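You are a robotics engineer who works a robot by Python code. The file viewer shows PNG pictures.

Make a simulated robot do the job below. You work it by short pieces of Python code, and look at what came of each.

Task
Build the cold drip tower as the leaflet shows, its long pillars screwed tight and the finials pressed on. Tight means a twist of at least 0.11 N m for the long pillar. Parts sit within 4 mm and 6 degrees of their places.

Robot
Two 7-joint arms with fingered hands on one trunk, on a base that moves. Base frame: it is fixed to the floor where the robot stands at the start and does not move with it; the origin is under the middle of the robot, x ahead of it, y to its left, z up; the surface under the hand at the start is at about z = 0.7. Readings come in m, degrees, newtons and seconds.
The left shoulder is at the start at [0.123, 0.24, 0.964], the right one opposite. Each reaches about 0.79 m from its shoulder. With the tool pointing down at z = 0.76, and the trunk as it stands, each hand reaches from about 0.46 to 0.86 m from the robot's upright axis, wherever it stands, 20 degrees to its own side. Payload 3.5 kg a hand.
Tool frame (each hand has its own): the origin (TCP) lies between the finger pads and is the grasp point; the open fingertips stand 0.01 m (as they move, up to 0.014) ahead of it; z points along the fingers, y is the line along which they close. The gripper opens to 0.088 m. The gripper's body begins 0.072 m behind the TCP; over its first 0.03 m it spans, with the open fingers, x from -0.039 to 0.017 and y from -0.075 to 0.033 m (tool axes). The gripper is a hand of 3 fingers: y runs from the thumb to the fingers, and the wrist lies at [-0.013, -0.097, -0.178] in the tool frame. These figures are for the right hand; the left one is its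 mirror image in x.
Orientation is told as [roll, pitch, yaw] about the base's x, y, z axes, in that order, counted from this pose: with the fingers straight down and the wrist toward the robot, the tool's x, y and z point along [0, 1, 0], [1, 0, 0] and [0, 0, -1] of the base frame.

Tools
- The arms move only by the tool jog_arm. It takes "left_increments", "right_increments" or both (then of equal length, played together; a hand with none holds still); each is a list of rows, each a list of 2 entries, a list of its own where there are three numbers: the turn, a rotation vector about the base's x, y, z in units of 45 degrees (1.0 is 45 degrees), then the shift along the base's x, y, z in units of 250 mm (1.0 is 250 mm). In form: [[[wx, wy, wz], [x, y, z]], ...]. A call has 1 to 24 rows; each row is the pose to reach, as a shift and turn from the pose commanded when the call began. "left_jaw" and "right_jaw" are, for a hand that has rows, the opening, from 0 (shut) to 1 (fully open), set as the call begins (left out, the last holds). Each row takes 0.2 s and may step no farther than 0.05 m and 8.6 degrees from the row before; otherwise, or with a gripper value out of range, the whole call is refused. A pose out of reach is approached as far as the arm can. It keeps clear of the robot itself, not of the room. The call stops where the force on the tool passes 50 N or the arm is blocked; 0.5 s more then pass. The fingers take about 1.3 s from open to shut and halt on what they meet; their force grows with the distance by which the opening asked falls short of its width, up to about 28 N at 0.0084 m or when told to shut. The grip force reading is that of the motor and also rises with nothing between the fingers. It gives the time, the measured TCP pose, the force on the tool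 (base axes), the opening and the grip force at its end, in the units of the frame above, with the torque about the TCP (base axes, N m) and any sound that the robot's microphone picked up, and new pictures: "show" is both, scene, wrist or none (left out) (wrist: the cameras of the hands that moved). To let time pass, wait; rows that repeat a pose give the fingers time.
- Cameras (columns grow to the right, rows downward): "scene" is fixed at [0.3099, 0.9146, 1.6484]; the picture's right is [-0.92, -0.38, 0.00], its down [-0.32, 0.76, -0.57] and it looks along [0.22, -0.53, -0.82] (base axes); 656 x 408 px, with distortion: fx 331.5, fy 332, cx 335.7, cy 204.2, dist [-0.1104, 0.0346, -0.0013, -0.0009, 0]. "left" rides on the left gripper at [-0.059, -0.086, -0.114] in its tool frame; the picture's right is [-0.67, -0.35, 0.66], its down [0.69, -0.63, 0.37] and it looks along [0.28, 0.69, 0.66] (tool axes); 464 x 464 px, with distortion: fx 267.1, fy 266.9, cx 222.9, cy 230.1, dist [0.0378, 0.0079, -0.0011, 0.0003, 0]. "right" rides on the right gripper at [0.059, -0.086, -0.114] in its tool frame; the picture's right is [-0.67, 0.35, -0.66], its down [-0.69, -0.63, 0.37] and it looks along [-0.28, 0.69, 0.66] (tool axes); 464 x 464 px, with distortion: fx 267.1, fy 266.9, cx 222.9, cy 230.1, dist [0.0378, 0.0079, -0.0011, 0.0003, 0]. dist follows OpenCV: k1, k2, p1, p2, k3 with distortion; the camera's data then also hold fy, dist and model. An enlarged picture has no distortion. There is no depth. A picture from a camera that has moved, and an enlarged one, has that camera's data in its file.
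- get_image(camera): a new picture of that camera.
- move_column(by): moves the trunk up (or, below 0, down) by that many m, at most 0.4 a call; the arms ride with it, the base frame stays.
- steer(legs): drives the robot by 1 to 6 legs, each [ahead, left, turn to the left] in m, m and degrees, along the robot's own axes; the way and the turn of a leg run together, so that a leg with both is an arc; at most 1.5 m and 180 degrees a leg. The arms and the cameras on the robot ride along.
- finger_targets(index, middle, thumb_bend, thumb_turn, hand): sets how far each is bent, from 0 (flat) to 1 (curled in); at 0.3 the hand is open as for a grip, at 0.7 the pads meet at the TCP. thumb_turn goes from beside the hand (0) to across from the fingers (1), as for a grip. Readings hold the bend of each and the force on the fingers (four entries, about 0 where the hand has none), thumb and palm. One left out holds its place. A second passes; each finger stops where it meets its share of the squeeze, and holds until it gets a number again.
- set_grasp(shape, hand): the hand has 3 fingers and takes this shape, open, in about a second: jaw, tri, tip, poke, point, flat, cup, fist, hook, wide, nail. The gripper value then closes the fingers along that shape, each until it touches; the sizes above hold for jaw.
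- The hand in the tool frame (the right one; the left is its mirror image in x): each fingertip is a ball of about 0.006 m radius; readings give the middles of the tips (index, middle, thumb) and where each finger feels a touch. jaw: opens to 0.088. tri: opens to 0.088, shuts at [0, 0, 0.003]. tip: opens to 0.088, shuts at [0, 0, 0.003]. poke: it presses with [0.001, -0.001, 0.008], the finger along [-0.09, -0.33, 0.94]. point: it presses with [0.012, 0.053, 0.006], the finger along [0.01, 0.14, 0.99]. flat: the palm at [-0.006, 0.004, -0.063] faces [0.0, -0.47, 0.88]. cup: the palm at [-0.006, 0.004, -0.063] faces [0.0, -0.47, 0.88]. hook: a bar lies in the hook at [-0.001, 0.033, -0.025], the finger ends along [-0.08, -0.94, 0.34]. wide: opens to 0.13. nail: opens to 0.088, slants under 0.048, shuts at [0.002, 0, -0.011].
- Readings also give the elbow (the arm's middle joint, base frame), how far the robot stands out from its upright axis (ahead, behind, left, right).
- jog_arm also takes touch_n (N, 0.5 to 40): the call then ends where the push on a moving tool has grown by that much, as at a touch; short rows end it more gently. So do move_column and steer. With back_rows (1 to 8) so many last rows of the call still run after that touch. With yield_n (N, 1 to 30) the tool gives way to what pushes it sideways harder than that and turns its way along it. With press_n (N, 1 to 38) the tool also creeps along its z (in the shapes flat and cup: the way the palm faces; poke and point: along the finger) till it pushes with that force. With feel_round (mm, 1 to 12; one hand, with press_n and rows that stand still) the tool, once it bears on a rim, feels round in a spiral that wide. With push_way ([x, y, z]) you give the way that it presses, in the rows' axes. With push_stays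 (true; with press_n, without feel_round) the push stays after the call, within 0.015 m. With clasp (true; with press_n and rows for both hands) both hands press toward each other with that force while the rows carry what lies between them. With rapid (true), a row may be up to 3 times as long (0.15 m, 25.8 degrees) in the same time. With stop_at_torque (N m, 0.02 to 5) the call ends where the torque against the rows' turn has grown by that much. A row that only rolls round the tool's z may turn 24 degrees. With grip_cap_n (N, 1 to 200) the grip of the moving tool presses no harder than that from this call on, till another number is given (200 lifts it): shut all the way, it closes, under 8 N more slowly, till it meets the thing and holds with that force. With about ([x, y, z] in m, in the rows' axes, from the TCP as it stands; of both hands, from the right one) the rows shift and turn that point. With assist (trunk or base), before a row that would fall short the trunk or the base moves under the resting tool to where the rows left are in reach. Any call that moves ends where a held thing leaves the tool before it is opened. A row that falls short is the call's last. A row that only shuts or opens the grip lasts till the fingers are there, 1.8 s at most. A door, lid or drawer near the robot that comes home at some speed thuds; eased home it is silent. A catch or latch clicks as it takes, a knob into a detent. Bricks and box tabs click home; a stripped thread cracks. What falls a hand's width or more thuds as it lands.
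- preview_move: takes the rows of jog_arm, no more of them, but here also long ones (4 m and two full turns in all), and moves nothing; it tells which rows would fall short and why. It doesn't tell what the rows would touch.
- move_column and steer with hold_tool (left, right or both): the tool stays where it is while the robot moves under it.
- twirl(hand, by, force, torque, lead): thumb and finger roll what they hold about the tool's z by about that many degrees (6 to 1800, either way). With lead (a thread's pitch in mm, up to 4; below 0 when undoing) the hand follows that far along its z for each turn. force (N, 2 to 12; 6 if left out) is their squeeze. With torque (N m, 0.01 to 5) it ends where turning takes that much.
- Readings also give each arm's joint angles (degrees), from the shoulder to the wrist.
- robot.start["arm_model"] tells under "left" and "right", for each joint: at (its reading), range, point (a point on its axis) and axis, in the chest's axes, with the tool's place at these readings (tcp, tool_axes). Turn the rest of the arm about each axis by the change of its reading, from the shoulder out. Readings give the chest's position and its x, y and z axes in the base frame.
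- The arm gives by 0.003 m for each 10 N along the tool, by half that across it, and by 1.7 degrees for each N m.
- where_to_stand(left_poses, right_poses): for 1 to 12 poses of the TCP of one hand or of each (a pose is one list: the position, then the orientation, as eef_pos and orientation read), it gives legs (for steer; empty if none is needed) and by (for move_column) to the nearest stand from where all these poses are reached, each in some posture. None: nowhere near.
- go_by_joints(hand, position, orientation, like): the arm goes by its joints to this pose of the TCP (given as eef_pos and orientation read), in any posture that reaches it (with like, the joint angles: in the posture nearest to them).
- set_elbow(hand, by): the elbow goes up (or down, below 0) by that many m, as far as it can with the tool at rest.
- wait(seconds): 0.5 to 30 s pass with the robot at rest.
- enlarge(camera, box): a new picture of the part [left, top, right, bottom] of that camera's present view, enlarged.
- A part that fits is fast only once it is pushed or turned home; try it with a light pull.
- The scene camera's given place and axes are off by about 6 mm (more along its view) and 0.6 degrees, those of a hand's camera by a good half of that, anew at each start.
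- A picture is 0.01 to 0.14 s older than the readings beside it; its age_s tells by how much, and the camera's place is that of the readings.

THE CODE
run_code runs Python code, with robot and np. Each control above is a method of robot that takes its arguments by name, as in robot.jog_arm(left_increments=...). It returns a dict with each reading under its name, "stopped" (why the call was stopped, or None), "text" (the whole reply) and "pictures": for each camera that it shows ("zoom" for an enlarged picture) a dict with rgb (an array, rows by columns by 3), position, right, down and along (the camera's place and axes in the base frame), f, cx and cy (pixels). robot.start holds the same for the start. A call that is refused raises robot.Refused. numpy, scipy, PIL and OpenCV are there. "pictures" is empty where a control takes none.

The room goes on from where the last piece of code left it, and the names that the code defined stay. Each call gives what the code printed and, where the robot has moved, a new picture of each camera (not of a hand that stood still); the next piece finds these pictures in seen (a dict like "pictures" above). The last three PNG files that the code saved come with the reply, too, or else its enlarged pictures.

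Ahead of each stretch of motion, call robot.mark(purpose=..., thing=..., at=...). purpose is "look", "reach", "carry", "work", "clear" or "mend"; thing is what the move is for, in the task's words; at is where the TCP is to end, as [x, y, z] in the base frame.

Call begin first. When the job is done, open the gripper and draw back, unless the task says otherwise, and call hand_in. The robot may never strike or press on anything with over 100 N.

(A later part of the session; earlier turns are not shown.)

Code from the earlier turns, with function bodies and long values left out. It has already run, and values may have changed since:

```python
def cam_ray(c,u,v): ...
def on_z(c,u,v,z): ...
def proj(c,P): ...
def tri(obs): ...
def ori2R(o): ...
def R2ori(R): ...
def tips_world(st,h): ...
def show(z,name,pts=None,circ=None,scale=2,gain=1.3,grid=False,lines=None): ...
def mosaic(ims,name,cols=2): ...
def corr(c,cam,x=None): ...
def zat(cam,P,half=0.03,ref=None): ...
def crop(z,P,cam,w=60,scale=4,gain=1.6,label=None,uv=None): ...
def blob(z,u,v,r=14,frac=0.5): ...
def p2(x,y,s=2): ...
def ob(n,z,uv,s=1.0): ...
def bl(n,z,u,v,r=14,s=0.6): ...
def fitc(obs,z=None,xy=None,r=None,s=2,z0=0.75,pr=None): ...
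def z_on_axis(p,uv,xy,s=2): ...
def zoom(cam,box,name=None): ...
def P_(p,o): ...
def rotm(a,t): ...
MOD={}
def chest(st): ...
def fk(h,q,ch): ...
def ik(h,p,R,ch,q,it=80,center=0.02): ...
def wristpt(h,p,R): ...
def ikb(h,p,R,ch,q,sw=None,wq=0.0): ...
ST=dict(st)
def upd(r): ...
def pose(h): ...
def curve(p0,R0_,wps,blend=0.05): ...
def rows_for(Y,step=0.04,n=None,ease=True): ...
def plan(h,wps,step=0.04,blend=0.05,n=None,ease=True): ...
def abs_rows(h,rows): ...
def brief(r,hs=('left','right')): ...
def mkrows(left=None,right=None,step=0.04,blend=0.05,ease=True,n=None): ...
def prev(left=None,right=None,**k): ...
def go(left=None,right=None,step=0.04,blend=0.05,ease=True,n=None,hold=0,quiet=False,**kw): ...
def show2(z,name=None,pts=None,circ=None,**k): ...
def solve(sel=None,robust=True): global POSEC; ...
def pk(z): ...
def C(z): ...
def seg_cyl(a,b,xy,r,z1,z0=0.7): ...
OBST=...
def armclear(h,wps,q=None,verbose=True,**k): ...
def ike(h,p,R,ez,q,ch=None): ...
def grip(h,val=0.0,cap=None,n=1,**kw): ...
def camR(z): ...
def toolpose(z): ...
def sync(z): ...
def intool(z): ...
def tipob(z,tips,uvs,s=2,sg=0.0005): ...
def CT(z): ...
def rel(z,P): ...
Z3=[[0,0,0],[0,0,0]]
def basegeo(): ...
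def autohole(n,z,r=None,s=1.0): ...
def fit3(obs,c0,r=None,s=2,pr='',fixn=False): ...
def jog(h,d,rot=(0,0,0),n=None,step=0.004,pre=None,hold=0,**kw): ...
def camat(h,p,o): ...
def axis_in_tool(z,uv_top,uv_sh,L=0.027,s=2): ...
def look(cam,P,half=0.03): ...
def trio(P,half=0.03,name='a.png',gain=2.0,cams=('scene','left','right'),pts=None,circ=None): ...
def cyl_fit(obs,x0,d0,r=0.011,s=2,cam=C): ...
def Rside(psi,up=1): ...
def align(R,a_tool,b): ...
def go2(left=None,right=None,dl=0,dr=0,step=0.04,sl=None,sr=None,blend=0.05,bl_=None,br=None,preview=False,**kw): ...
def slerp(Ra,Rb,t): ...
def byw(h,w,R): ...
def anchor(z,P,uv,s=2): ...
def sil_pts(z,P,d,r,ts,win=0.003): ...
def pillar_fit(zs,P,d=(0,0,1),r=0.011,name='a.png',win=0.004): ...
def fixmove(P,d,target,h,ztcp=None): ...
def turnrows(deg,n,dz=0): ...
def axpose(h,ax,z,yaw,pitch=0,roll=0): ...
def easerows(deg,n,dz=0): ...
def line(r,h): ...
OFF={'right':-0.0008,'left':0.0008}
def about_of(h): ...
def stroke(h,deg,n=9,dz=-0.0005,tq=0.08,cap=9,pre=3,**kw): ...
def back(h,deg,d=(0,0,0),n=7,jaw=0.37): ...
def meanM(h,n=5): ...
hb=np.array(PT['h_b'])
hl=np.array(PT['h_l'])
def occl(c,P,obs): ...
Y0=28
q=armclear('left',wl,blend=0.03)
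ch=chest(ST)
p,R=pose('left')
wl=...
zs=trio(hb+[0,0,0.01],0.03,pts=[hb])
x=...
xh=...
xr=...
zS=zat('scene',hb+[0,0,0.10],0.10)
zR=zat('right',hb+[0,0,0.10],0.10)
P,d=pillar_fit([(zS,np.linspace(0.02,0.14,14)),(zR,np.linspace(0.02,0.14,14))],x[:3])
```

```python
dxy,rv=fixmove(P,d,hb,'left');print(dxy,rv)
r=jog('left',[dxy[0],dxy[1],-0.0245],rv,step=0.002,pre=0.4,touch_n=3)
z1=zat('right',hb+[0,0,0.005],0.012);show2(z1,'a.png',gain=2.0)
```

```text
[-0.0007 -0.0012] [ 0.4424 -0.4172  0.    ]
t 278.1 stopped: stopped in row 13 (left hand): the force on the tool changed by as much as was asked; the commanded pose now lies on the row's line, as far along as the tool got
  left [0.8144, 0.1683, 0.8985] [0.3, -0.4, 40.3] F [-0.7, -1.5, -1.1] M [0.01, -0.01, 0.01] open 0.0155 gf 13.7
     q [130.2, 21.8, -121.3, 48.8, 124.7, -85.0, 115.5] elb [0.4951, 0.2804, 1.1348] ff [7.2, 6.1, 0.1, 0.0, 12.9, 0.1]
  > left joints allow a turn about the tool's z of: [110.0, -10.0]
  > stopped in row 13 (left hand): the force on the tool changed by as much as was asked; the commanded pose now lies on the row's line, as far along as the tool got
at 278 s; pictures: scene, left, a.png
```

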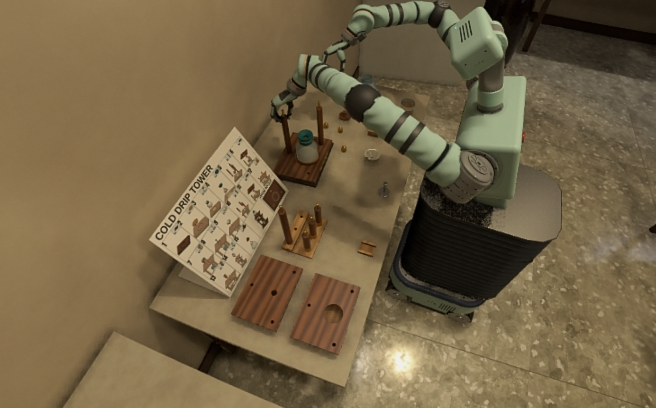

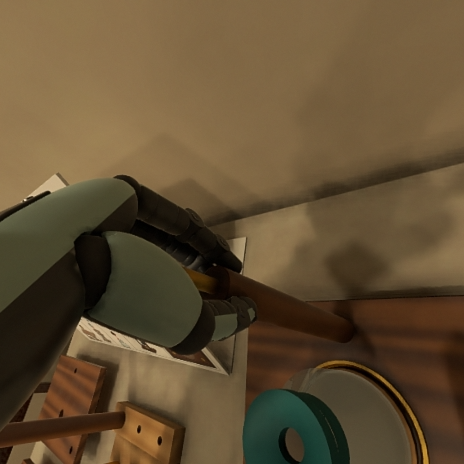

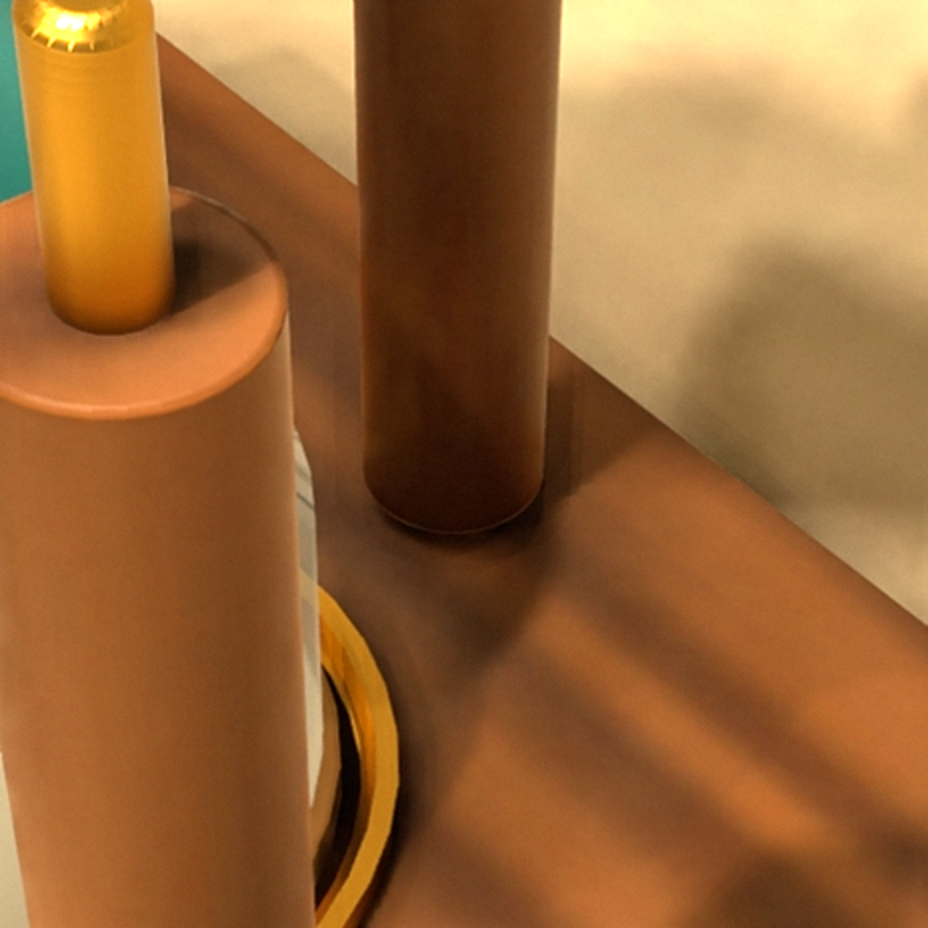

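```python
robot.mark(purpose='work',thing='long pillar',at=[0.812,0.171,0.895])
OFF['left']=0.001
r=upd(robot.jog_arm(left_increments=turnrows(102,13),about=about_of('left'),press_n=2,stop_at_torque=0.12));brief(r,['left'])
z1=zat('right',hb+[0,0,0.005],0.012);show2(z1,'a.png',gain=2.0)
```

```text
t 281.1 stopped: None
  left [0.8105, 0.1687, 0.8973] [-0.1, -0.8, -61.8] F [-7.3, -0.8, 2.3] M [0.04, 0.03, 0.0] open 0.0153 gf 13.6
     q [107.5, 38.3, -74.3, 46.0, 134.8, -72.4, -15.7] elb [0.5098, 0.3863, 1.0585] ff [8.2, 4.9, 0.1, 0.0, 14.7, 0.0]
  > left joints allow a turn about the tool's z of: [10.0, -120.0]
at 281 s; pictures: scene, left, a.png
```

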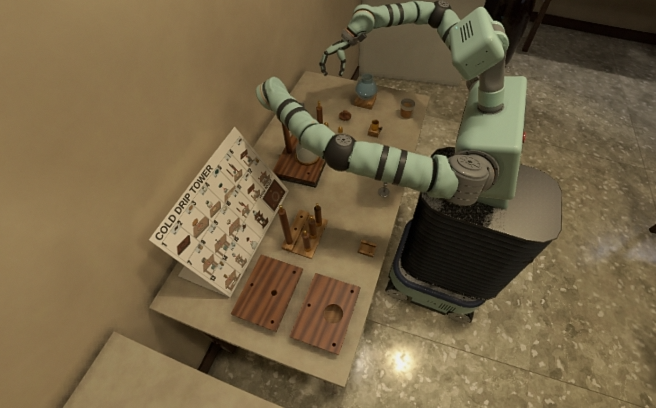

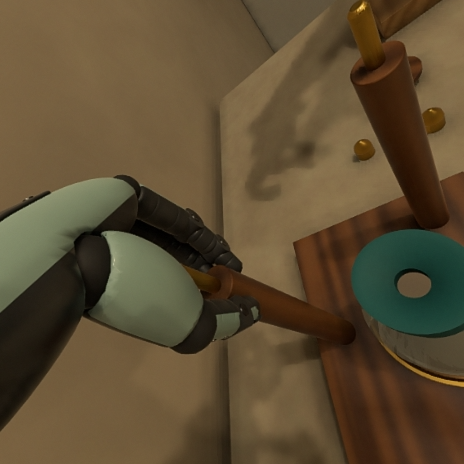

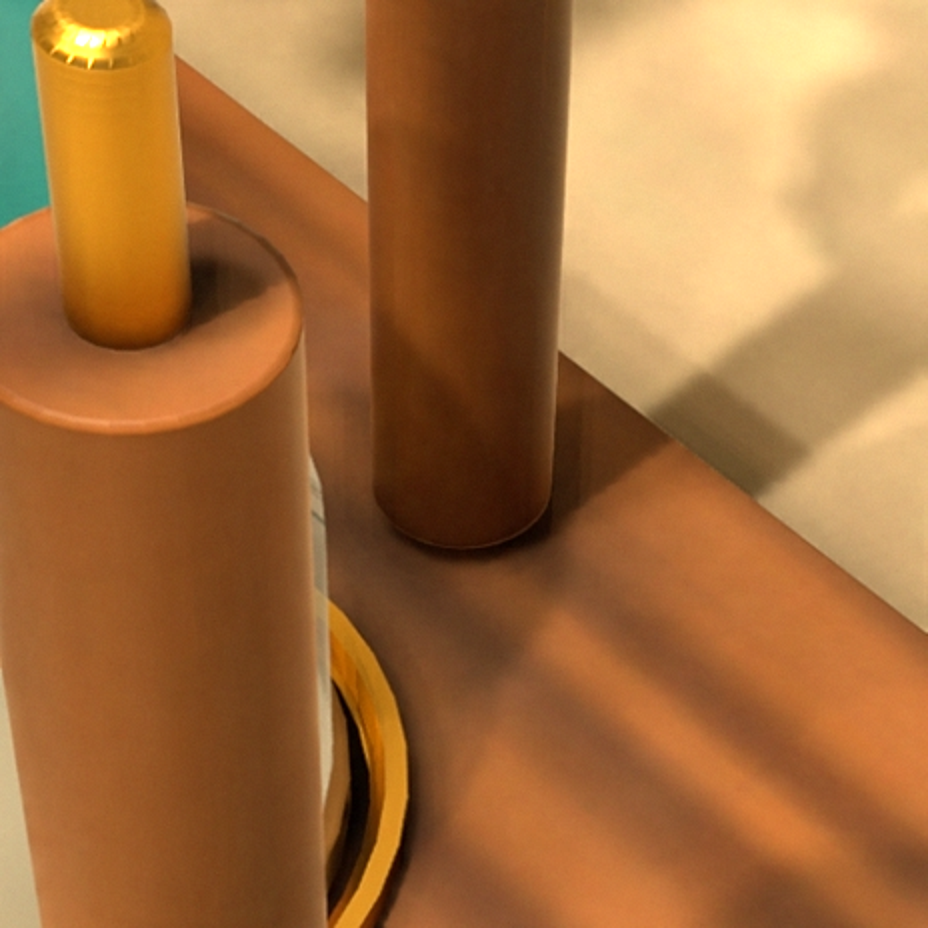

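```python
OFF['left']=0.002
back('left',106,(-0.0018,-0.0002,0))
r=stroke('left',106,n=9,dz=-0.0004)
print(r['left_fingertips'],r['left_touch'],r['left_finger forces'])
```

```text
t 284.6 [0.8127, 0.1688, 0.8963] [0.1, -0.8, 43.9] F [0.7, -0.5, 0.1] M [0.02, 0.05, -0.02] op 0.0342 gf 0.0 | stop: None
t 288.4 [0.8087, 0.1681, 0.8968] [0.2, -0.8, -62.2] F [-3.3, 0.6, 0.0] M [0.0, 0.02, 0.04] op 0.0171 gf 8.8 | stop: None
[[-0.0053, 0.0122, 0.0027], [0.0089, 0.0133, 0.0031], [-0.002, -0.0149, 0.0026]] [[-0.0027, 0.0091, 0.003], [0.0081, 0.0089, 0.0032], [0.0, -0.0103, 0.0021]] [4.0, 2.2, 0.0, 0.0, 8.1, 0.0]
at 288 s; pictures: scene
```

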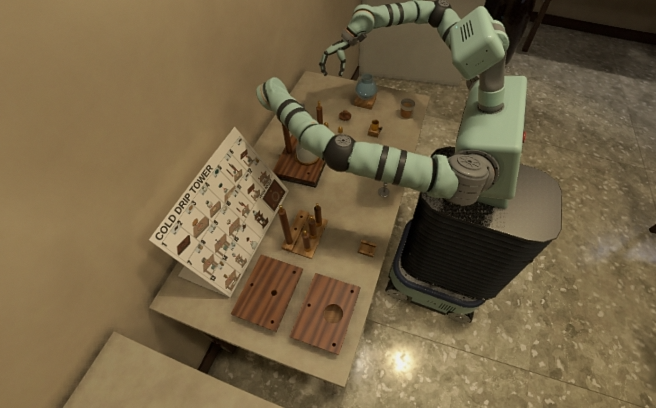

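```python
tot=208
for i in range(7):
    back('left',106,(-0.0007,0,0) if i==0 else (0,0,0))
    r=stroke('left',106,n=9,dz=-0.00037);tot+=106
    if r['stopped']: break
print(tot)
z1=zat('right',hb+[0,0,0.005],0.012);show2(z1,'a.png',gain=2.0)
```

```text
t 291.3 [0.8115, 0.1665, 0.8961] [0.3, -0.7, 44.1] F [-0.2, 0.0, -0.4] M [0.01, -0.05, -0.03] op 0.0331 gf 0.2 | stop: None
t 294.8 [0.8081, 0.1695, 0.8971] [0.2, -0.6, -62.0] F [-4.6, -0.8, -0.5] M [0.03, 0.02, 0.01] op 0.0152 gf 8.8 | stop: None
t 298.6 [0.8102, 0.1676, 0.896] [0.2, -0.5, 43.8] F [0.2, -0.2, -0.4] M [0.03, 0.0, -0.02] op 0.0325 gf 0.0 | stop: None
t 302.1 [0.8083, 0.1689, 0.896] [0.0, -1.0, -62.0] F [-4.4, -0.5, 0.0] M [-0.01, 0.0, 0.06] op 0.0143 gf 9.0 | stop: None
t 305.5 [0.8114, 0.1674, 0.8975] [0.2, -0.7, 44.3] F [-1.0, 0.4, 0.4] M [-0.01, -0.04, -0.03] op 0.0328 gf 0.1 | stop: None
t 309.0 [0.8082, 0.1689, 0.8964] [0.2, -0.9, -62.1] F [-4.8, 0.2, -0.1] M [-0.01, 0.02, 0.0] op 0.017 gf 8.7 | stop: None
t 312.5 [0.814, 0.1673, 0.8963] [0.2, -0.8, 44.2] F [0.3, -1.0, -0.3] M [0.0, 0.03, -0.01] op 0.033 gf 0.1 | stop: None
t 315.9 [0.8074, 0.169, 0.8955] [0.2, -0.8, -62.2] F [-7.1, -0.4, 0.2] M [0.0, 0.02, 0.0] op 0.0155 gf 8.7 | stop: None
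t 319.6 [0.8123, 0.1663, 0.8956] [0.4, -0.8, 44.3] F [0.1, 0.1, -0.1] M [-0.02, -0.04, 0.04] op 0.0314 gf 0.1 | stop: None
t 323.3 [0.8081, 0.1687, 0.8937] [0.2, -1.2, -62.0] F [-4.1, -0.9, -0.3] M [0.01, 0.03, 0.07] op 0.0134 gf 8.9 | stop: None
t 326.8 [0.813, 0.1663, 0.8948] [0.1, -0.5, 44.1] F [0.6, -0.1, -0.6] M [-0.01, 0.01, 0.0] op 0.0312 gf 0.0 | stop: None
t 330.4 [0.8066, 0.1681, 0.895] [0.4, -0.9, -62.1] F [-5.6, 0.3, 1.0] M [-0.02, 0.03, 0.06] op 0.0139 gf 9.0 | stop: None
t 334.0 [0.8131, 0.168, 0.894] [0.1, -0.8, 44.4] F [0.8, 0.5, -0.1] M [-0.02, -0.04, 0.01] op 0.0346 gf 0.1 | stop: None
t 338.1 [0.8085, 0.1686, 0.8936] [0.1, -0.8, -62.1] F [-4.9, 0.2, 1.3] M [0.0, 0.03, 0.04] op 0.0146 gf 8.7 | stop: None
950
at 338 s; pictures: scene, left, a.png
```

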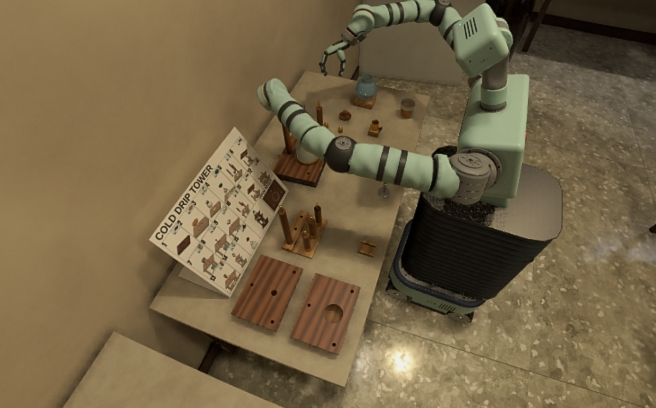

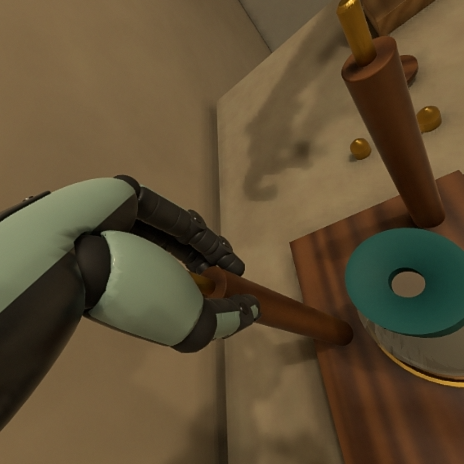

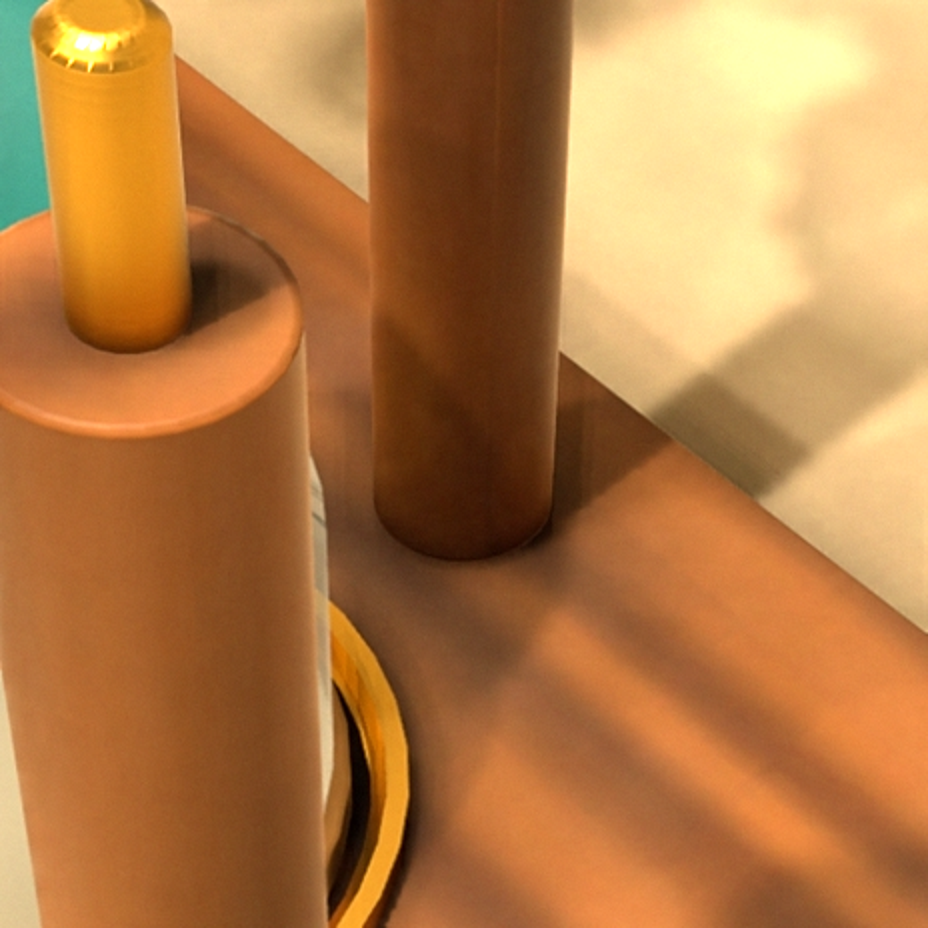

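```python
for i in range(3):
    back('left',106 if i==0 else 104)
    r=stroke('left',104,n=18,dz=-0.0003,tq=0.14,cap=16,pre=4)
    if r['stopped']: break
m=meanM('left',4)
z1=zat('right',hb+[0,0,0.005],0.012);show2(z1,'a.png',gain=2.0)
```

```text
t 341.7 [0.8125, 0.1675, 0.8937] [0.4, -0.5, 44.0] F [0.4, 0.1, 0.0] M [0.01, 0.04, -0.03] op 0.0322 gf 0.0 | stop: None
t 347.4 [0.8075, 0.1683, 0.8918] [0.1, -0.6, -60.1] F [-11.5, -0.5, -0.1] M [-0.01, 0.07, 0.05] op 0.0144 gf 15.8 | stop: None
t 350.7 [0.8131, 0.1669, 0.8949] [0.0, -0.7, 44.0] F [0.1, -0.2, -0.9] M [0.0, -0.03, -0.01] op 0.0331 gf 0.0 | stop: None
t 356.5 [0.8079, 0.1686, 0.8939] [0.1, -0.7, -60.0] F [-6.8, 1.5, -0.5] M [0.01, 0.02, 0.04] op 0.0136 gf 15.9 | stop: None
t 360.3 [0.812, 0.1654, 0.8935] [0.4, -0.6, 44.1] F [-0.1, -0.4, -1.0] M [0.02, -0.01, -0.01] op 0.0317 gf 0.0 | stop: None
t 366.9 [0.8081, 0.1645, 0.8932] [0.4, -0.8, -60.2] F [-9.7, -6.0, 0.5] M [0.0, -0.05, 0.01] op 0.0096 gf 16.4 | stop: None
[-0.04, 0.0, -0.03, -0.01] [-0.038 -0.062 -0.02 ] [-9.43 -7.37  0.15]
at 369 s; pictures: scene, left, a.png
```

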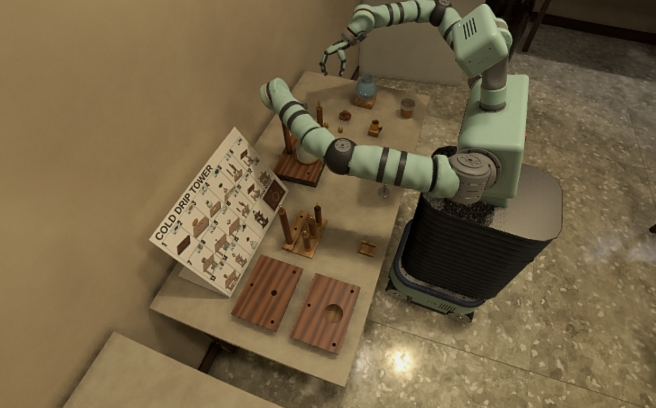

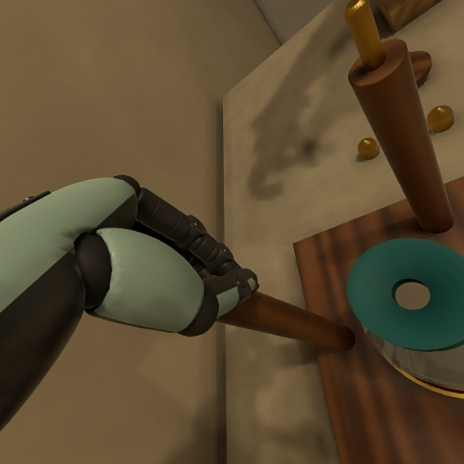

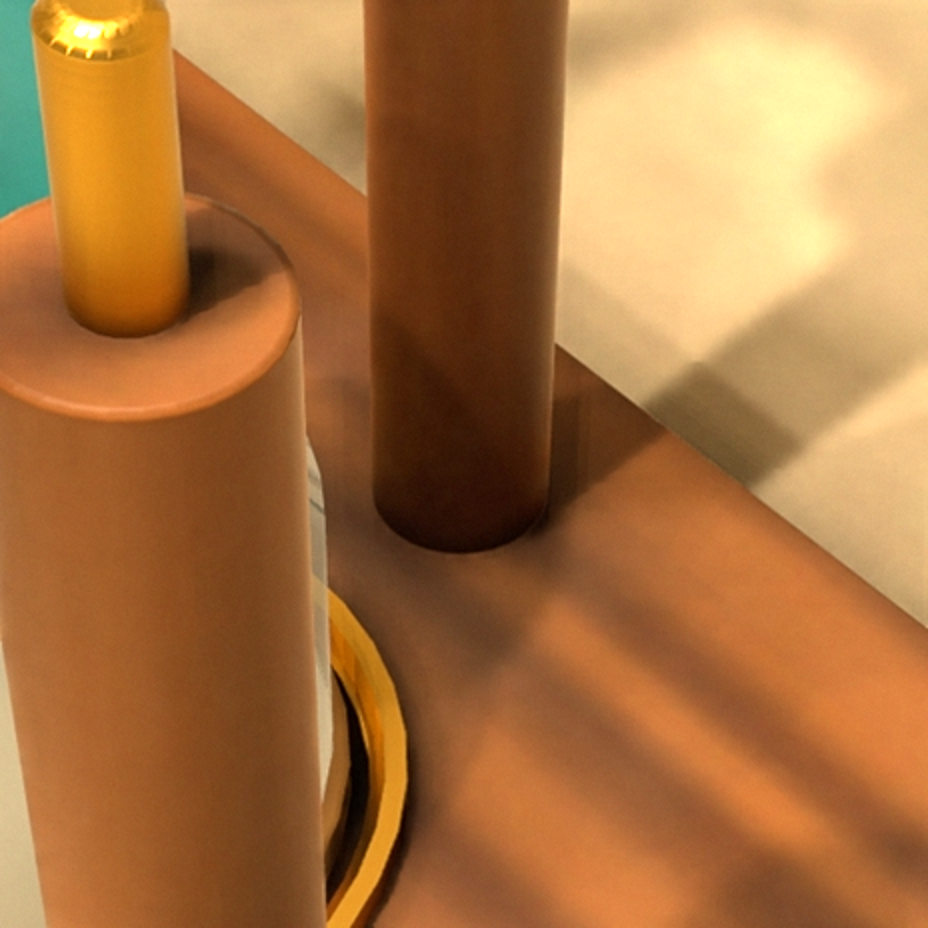

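```python
print(r['text'])
zs=trio(hb+[0,0,0.17],0.04,pts=[hb+[0,0,0.175],hb+[0,0,0.204]])
```

```text
time: 366.9
left_eef_pos: [0.8081, 0.1645, 0.8932]
left_orientation: [0.4, -0.8, -60.2]
left_wrist_force: [-9.7, -6.0, 0.5]
left_moment: [0.0, -0.05, 0.01]
left_opening: 0.0096
left_gripper_force: 16.4
left_shape: jaw
left_bend: [0.71, 0.66, 0.68, 0.97]
left_finger forces: [6.6, 4.4, 0.0, 0.1, 13.6, 0.0]
left_fingertips: [[-0.0054, 0.0049, 0.0009], [0.0083, 0.0109, 0.0033], [-0.0086, -0.0037, 0.0001]]
left_touch: [[-0.0034, 0.0023, 0.0005], [0.0087, 0.0067, 0.0022], [-0.004, -0.0043, -0.0023]]
left_joint angles: [103.0, 37.4, -66.7, 48.3, 125.5, -72.8, -11.4]
left_elbow: [0.5099, 0.3874, 1.0453]
right_eef_pos: [0.719, -0.0469, 0.9646]
right_orientation: [25.3, 0.0, 17.9]
right_wrist_force: [-0.1, 0.3, -0.7]
right_moment: [0.0, 0.01, 0.0]
right_opening: 0.038
right_gripper_force: 0.1
right_shape: jaw
right_bend: [0.51, 0.52, 0.53, 1.0]
right_finger forces: [0.1, 0.0, 0.1, 0.0, 0.0, 0.0]
right_fingertips: [[0.0044, 0.0273, 0.0035], [-0.0087, 0.0257, 0.0043], [0.0, -0.0263, 0.0031]]
right_joint angles: [108.9, 73.1, -80.5, 92.8, -86.9, 54.4, -161.4]
right_elbow: [0.4223, -0.3349, 1.1131]
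left joints allow a turn about the tool's z of: [10.0, -120.0]
trunk travel left (down, up): [-0.118, 0.337]
robot x, y, heading: [0.0886, 0.1028, 0.2]
stands out: [0.755, 0.26, 0.352, 0.509]
chest position: [0.1503, 0.0991, 1.0303]
chest axes: [[0.9551, 0.0022, -0.2961], [-0.0018, 1.0, 0.0016], [0.2961, -0.001, 0.9551]]
at 369 s; pictures: a.png, b.png, c.png
```

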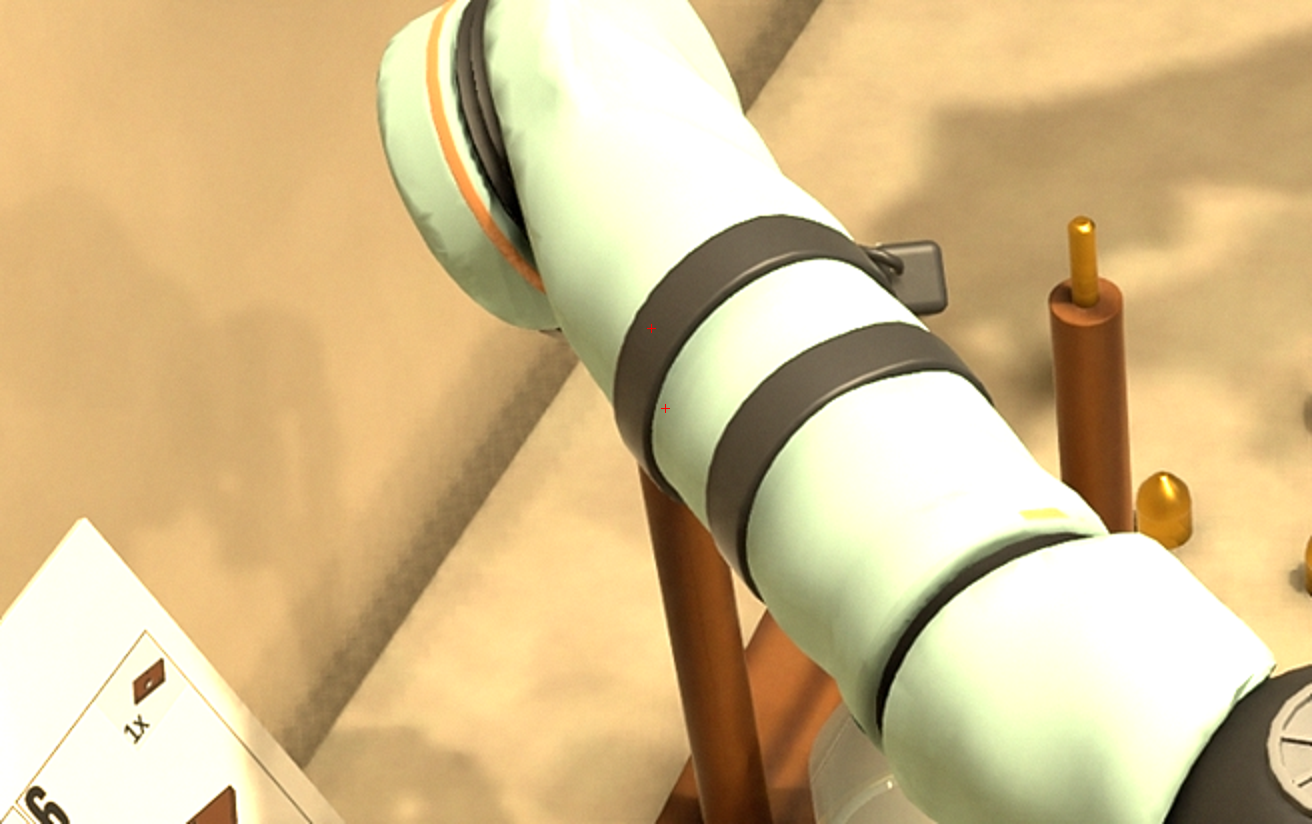

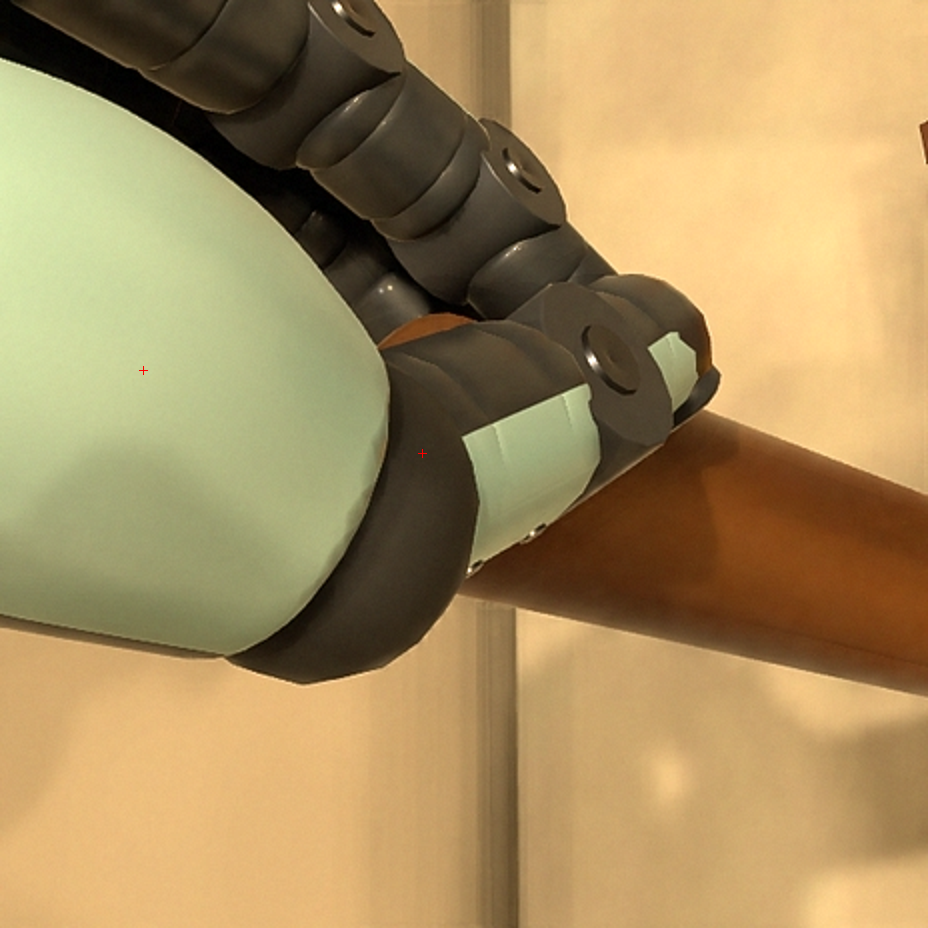

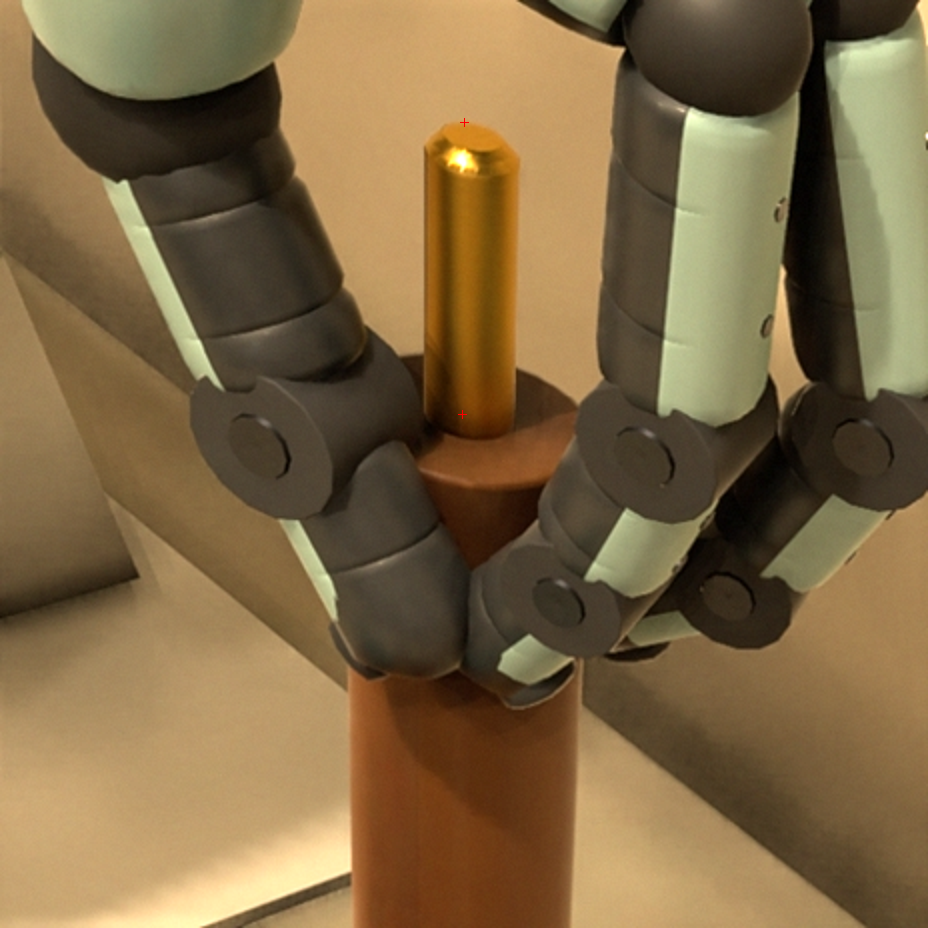

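```python
robot.mark(purpose='mend',thing='long pillar',at=[0.812,0.171,0.893])
OFF['left']=0.0
n=7;w=np.array([0.5]+[1]*(n-2)+[0.5]);t=np.cumsum(w)/w.sum();d=np.array([0.0034,0.0022,0.0])
rows=[Z3]*2+[[[0,0,float(80*s/45)],list(map(float,d*min(1,2*s)/.25))] for s in t]
r=upd(robot.jog_arm(left_increments=rows,left_jaw=0.42));brief(r,['left']);print(r['left_fingertips'])
zs=trio(hb+[0,0,0.18],0.035,pts=[hb+[0,0,0.175],hb+[0,0,0.204]])
```

```text
t 373.3 stopped: None
  left [0.812, 0.1688, 0.8928] [0.1, -0.6, 19.9] F [0.3, -0.5, 0.8] M [-0.02, 0.02, 0.02] open 0.037 gf 0.0
     q [119.5, 33.6, -97.5, 62.0, 99.3, -82.2, 103.1] elb [0.5058, 0.3455, 1.1123] ff [0.1, 0.0, 0.1, 0.0, 0.0, 0.0]
  > left joints allow a turn about the tool's z of: [90.0, -30.0]
[[-0.0052, 0.0241, 0.0029], [0.0087, 0.0254, 0.0026], [0.0001, -0.0242, 0.002]]
at 373 s; pictures: scene, left, a.png, b.png, c.png
```

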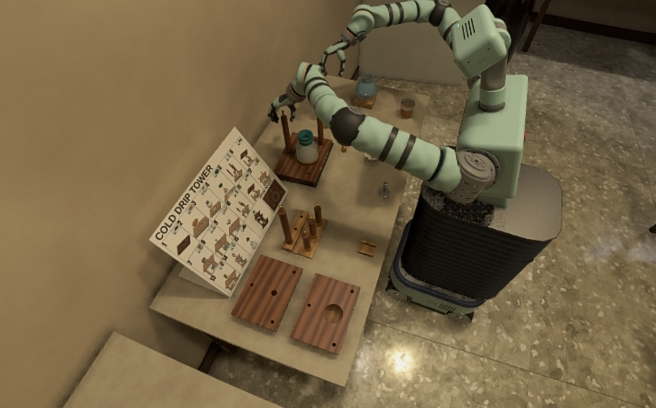

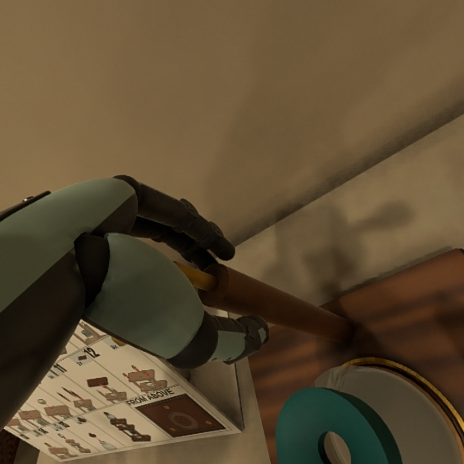

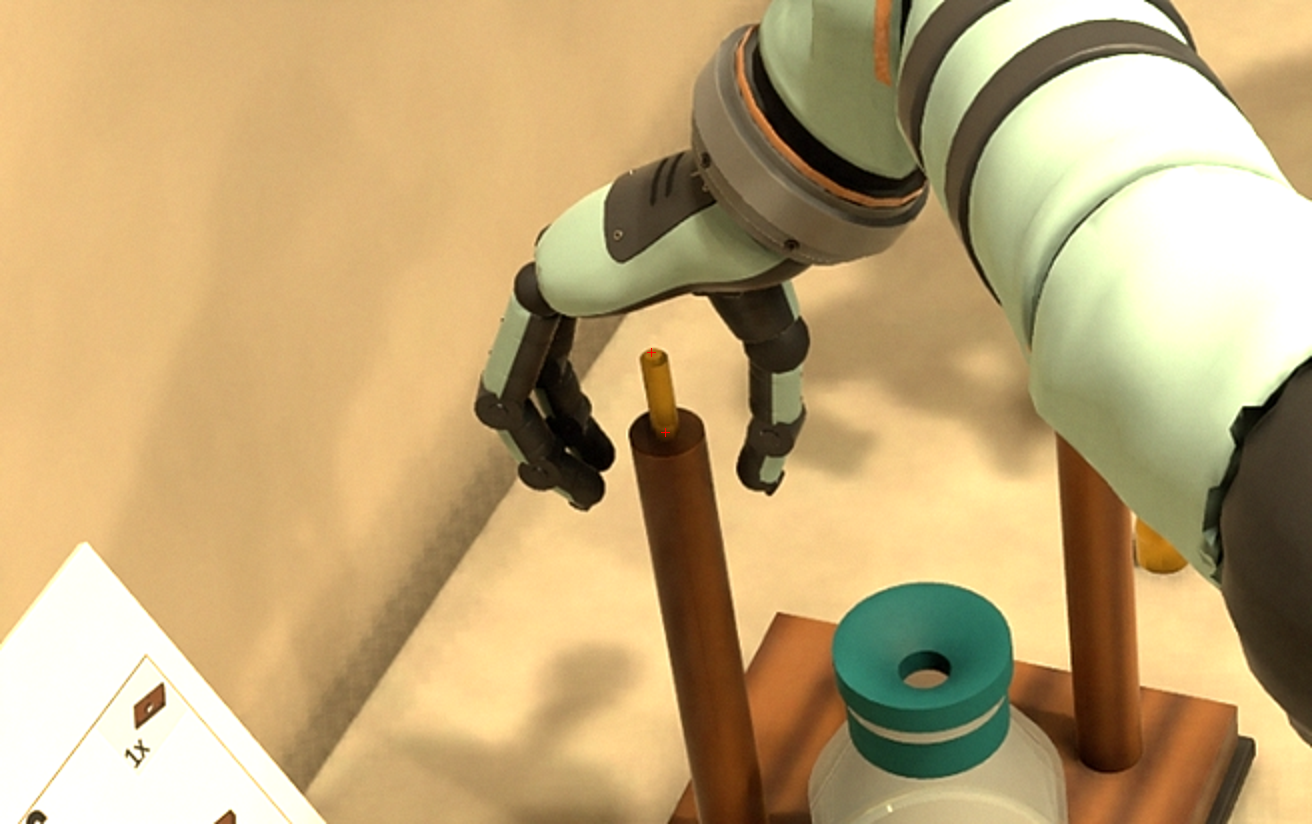

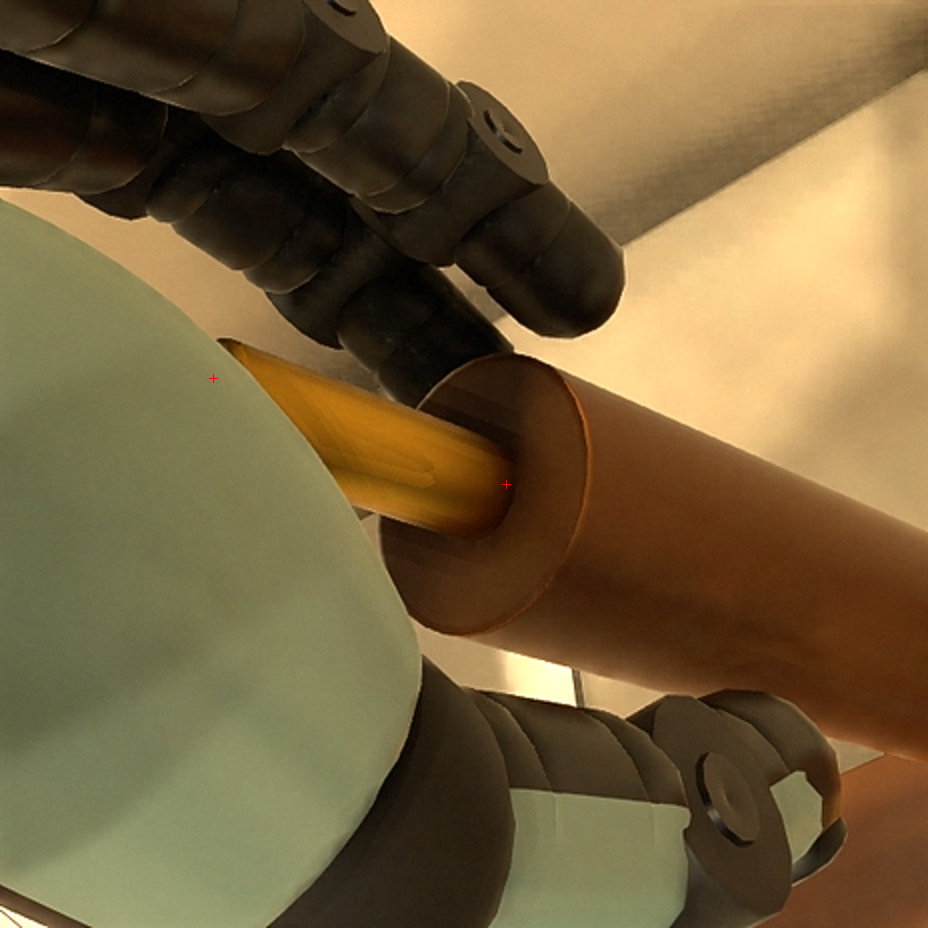

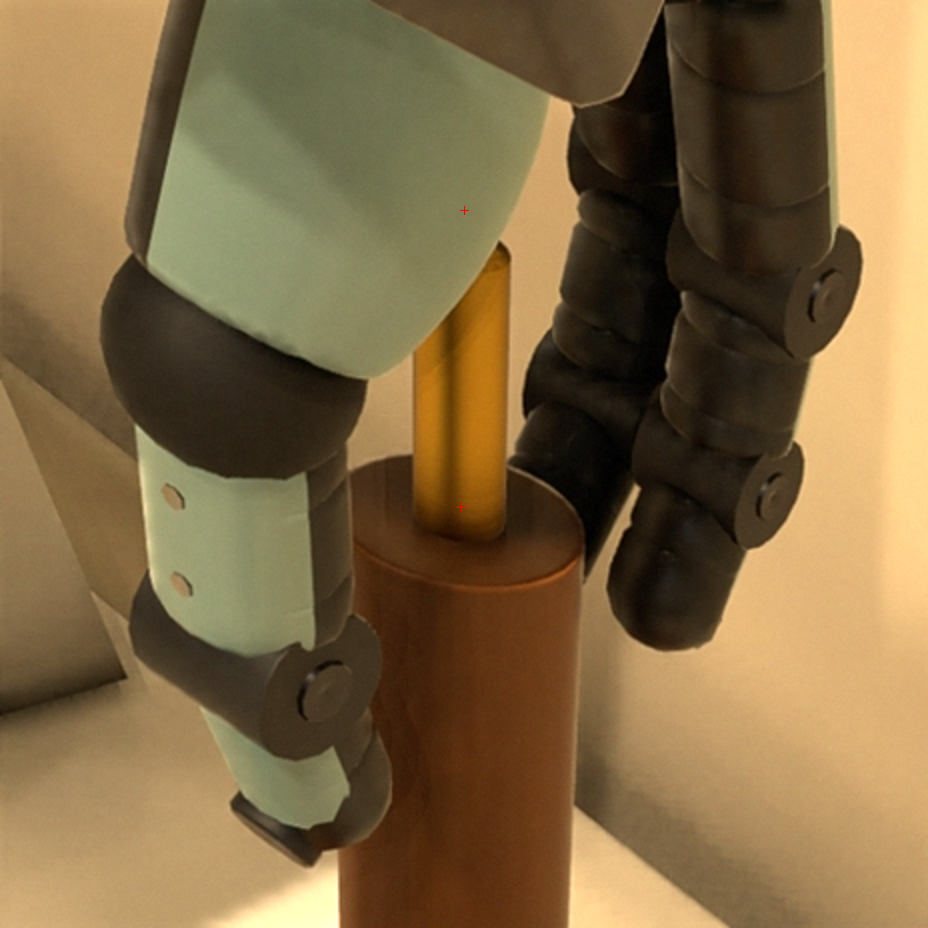

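```python
z=zs['left']
pts=[(420,408),(460,370),(510,353),(555,368),(583,420),(589,480),(569,550),(520,614),(470,635),(420,621),(380,545)]
x=fitc([(z,pts)],r=0.011,z0=0.905,pr='free z');print(rel(z,x[:3]))
x=fitc([(z,pts)],z=0.905,pr='z fixed');print(rel(z,x[:3]))
zz=zat('left',hb+[0,0,0.10],0.11);P,d=pillar_fit([(zz,np.linspace(0.03,0.16,14)),(zat('scene',hb+[0,0,0.10],0.10),np.linspace(0.02,0.15,14))],hb)
print(rel(zz,P+d*0.16),toolpose(zz)[0])
```

```text
free z [0.8121 0.1729 0.9059 0.011 ] rms mm 0.08
[ 0.0023  0.0005 -0.0124]
z fixed [0.8126 0.1737 0.905  0.0111] rms mm 0.09
[ 0.0029  0.0013 -0.0115]
axis [0.8116 0.1715 0.7301] tilt deg [-0.14  0.04] r 0.0107 med 0.11 mm n 56
[ 0.0014 -0.0009  0.0034] [0.8125 0.1706 0.8935]
at 373 s; pictures: a.png
```

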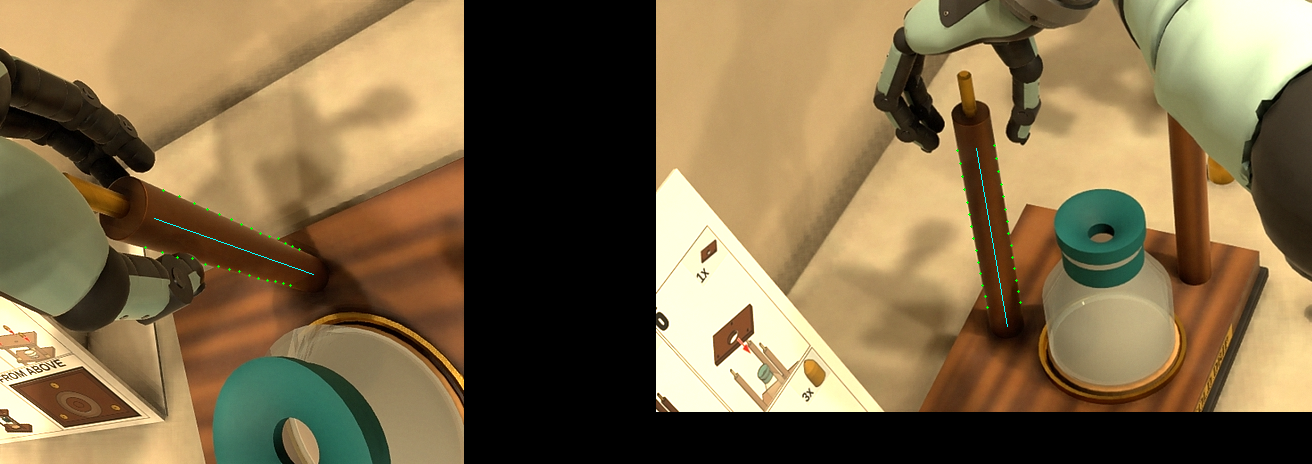

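```python
p,R=pose('left');d=R@np.array([0.003,0,0]);OFF['left']=-0.001
rows=[[[0,0,0],list(map(float,d/.25))]]*4
r=upd(robot.jog_arm(left_increments=rows[:1]));line(r,'left')
robot.mark(purpose='work',thing='long pillar',at=[0.812,0.171,0.893])
r=grip('left',0.0,16,n=3);print(r['left_touch'],r['left_mean force'])
r=upd(robot.jog_arm(left_increments=turnrows(45,10),about=about_of('left'),stop_at_torque=0.14));line(r,'left')
print(r['left_fingertips'],r['left_touch'],r['left_finger forces'])
m=meanM('left',4)
```

```text
t 373.8 [0.8117, 0.172, 0.8936] [0.1, -0.6, 19.9] F [0.2, -0.4, 0.2] M [0.03, 0.03, 0.02] op 0.037 gf 0.1 | stop: None
t 375.5 stopped: None
  left [0.812, 0.1718, 0.8932] [0.1, -0.6, 19.8] F [1.1, 0.5, -0.2] M [-0.02, -0.04, 0.01] open 0.0137 gf 11.6
     q [119.5, 34.2, -97.5, 62.8, 99.2, -82.2, 103.2] elb [0.5063, 0.347, 1.1132] ff [9.0, 2.9, 0.0, 0.0, 10.5, 0.0]
  > left joints allow a turn about the tool's z of: [90.0, -40.0]
   tips [[-0.0061, 0.0131, 0.0038], [0.0102, 0.0104, 0.0028], [-0.0002, -0.0157, 0.0012]]
[[-0.0041, 0.0095, 0.004], [0.0075, 0.007, 0.0028], [0.0007, -0.0119, 0.002]] [0.63, 0.05, 0.14]
t 377.8 [0.8117, 0.1726, 0.8929] [0.2, -0.7, 0.1] F [-0.6, 2.1, 1.9] M [-0.06, -0.03, 0.1] op 0.011 gf 16.0 | stop: stopped in row 5 (left hand): the torque grew by the amount asked; the commanded pose is now the measured one stopped in row 5 (left hand): the torque grew by the amount asked; the commanded pose is now the measured one
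[[-0.0038, 0.0126, 0.0047], [0.0086, 0.0089, 0.0028], [-0.0017, -0.0145, 0.0017]] [[-0.0034, 0.0102, 0.0035], [0.0059, 0.007, 0.004], [-0.0023, -0.0116, 0.002]] [12.7, 7.8, 0.0, 0.0, 16.7, 0.0]
[0.14, 0.13, 0.1, 0.12] [-0.025 -0.018  0.122] [-0.47  0.48  1.62]
at 380 s; pictures: scene, left
```

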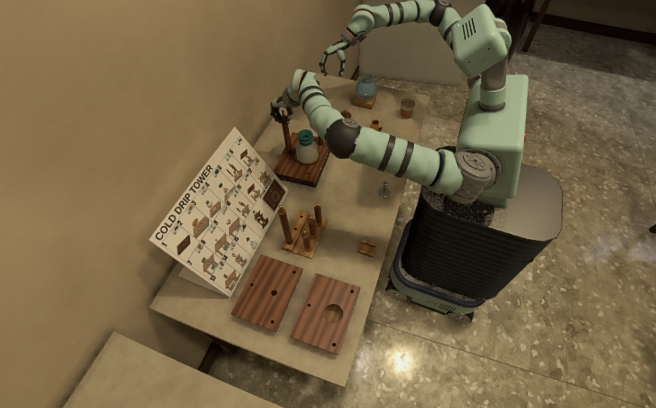

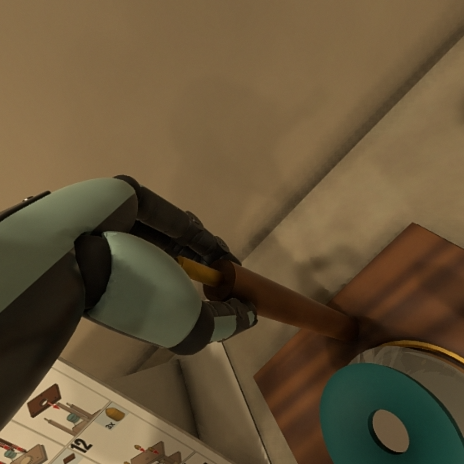

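```python
r=upd(robot.jog_arm(left_increments=turnrows(9,4),about=about_of('left'),stop_at_torque=0.08));line(r,'left')
print(r['left_fingertips'],r['left_touch'],r['left_finger forces'])
m=meanM('left',4)
```

```text
t 380.8 [0.8115, 0.1742, 0.893] [0.4, -0.5, -8.8] F [-0.8, 0.5, -0.2] M [-0.01, -0.02, 0.15] op 0.0106 gf 16.1 | stop: None
[[-0.0028, 0.0132, 0.0041], [0.0088, 0.0083, 0.0027], [-0.0002, -0.016, 0.0018]] [[-0.0029, 0.0099, 0.0034], [0.0045, 0.0049, 0.0031], [-0.0002, -0.011, 0.0032]] [13.0, 3.8, 0.0, 0.0, 15.9, 0.0]
[0.16, 0.14, 0.11, 0.09] [ 0.    -0.022  0.125] [-1.99 -0.57 -0.14]
at 383 s; pictures: scene, left
```

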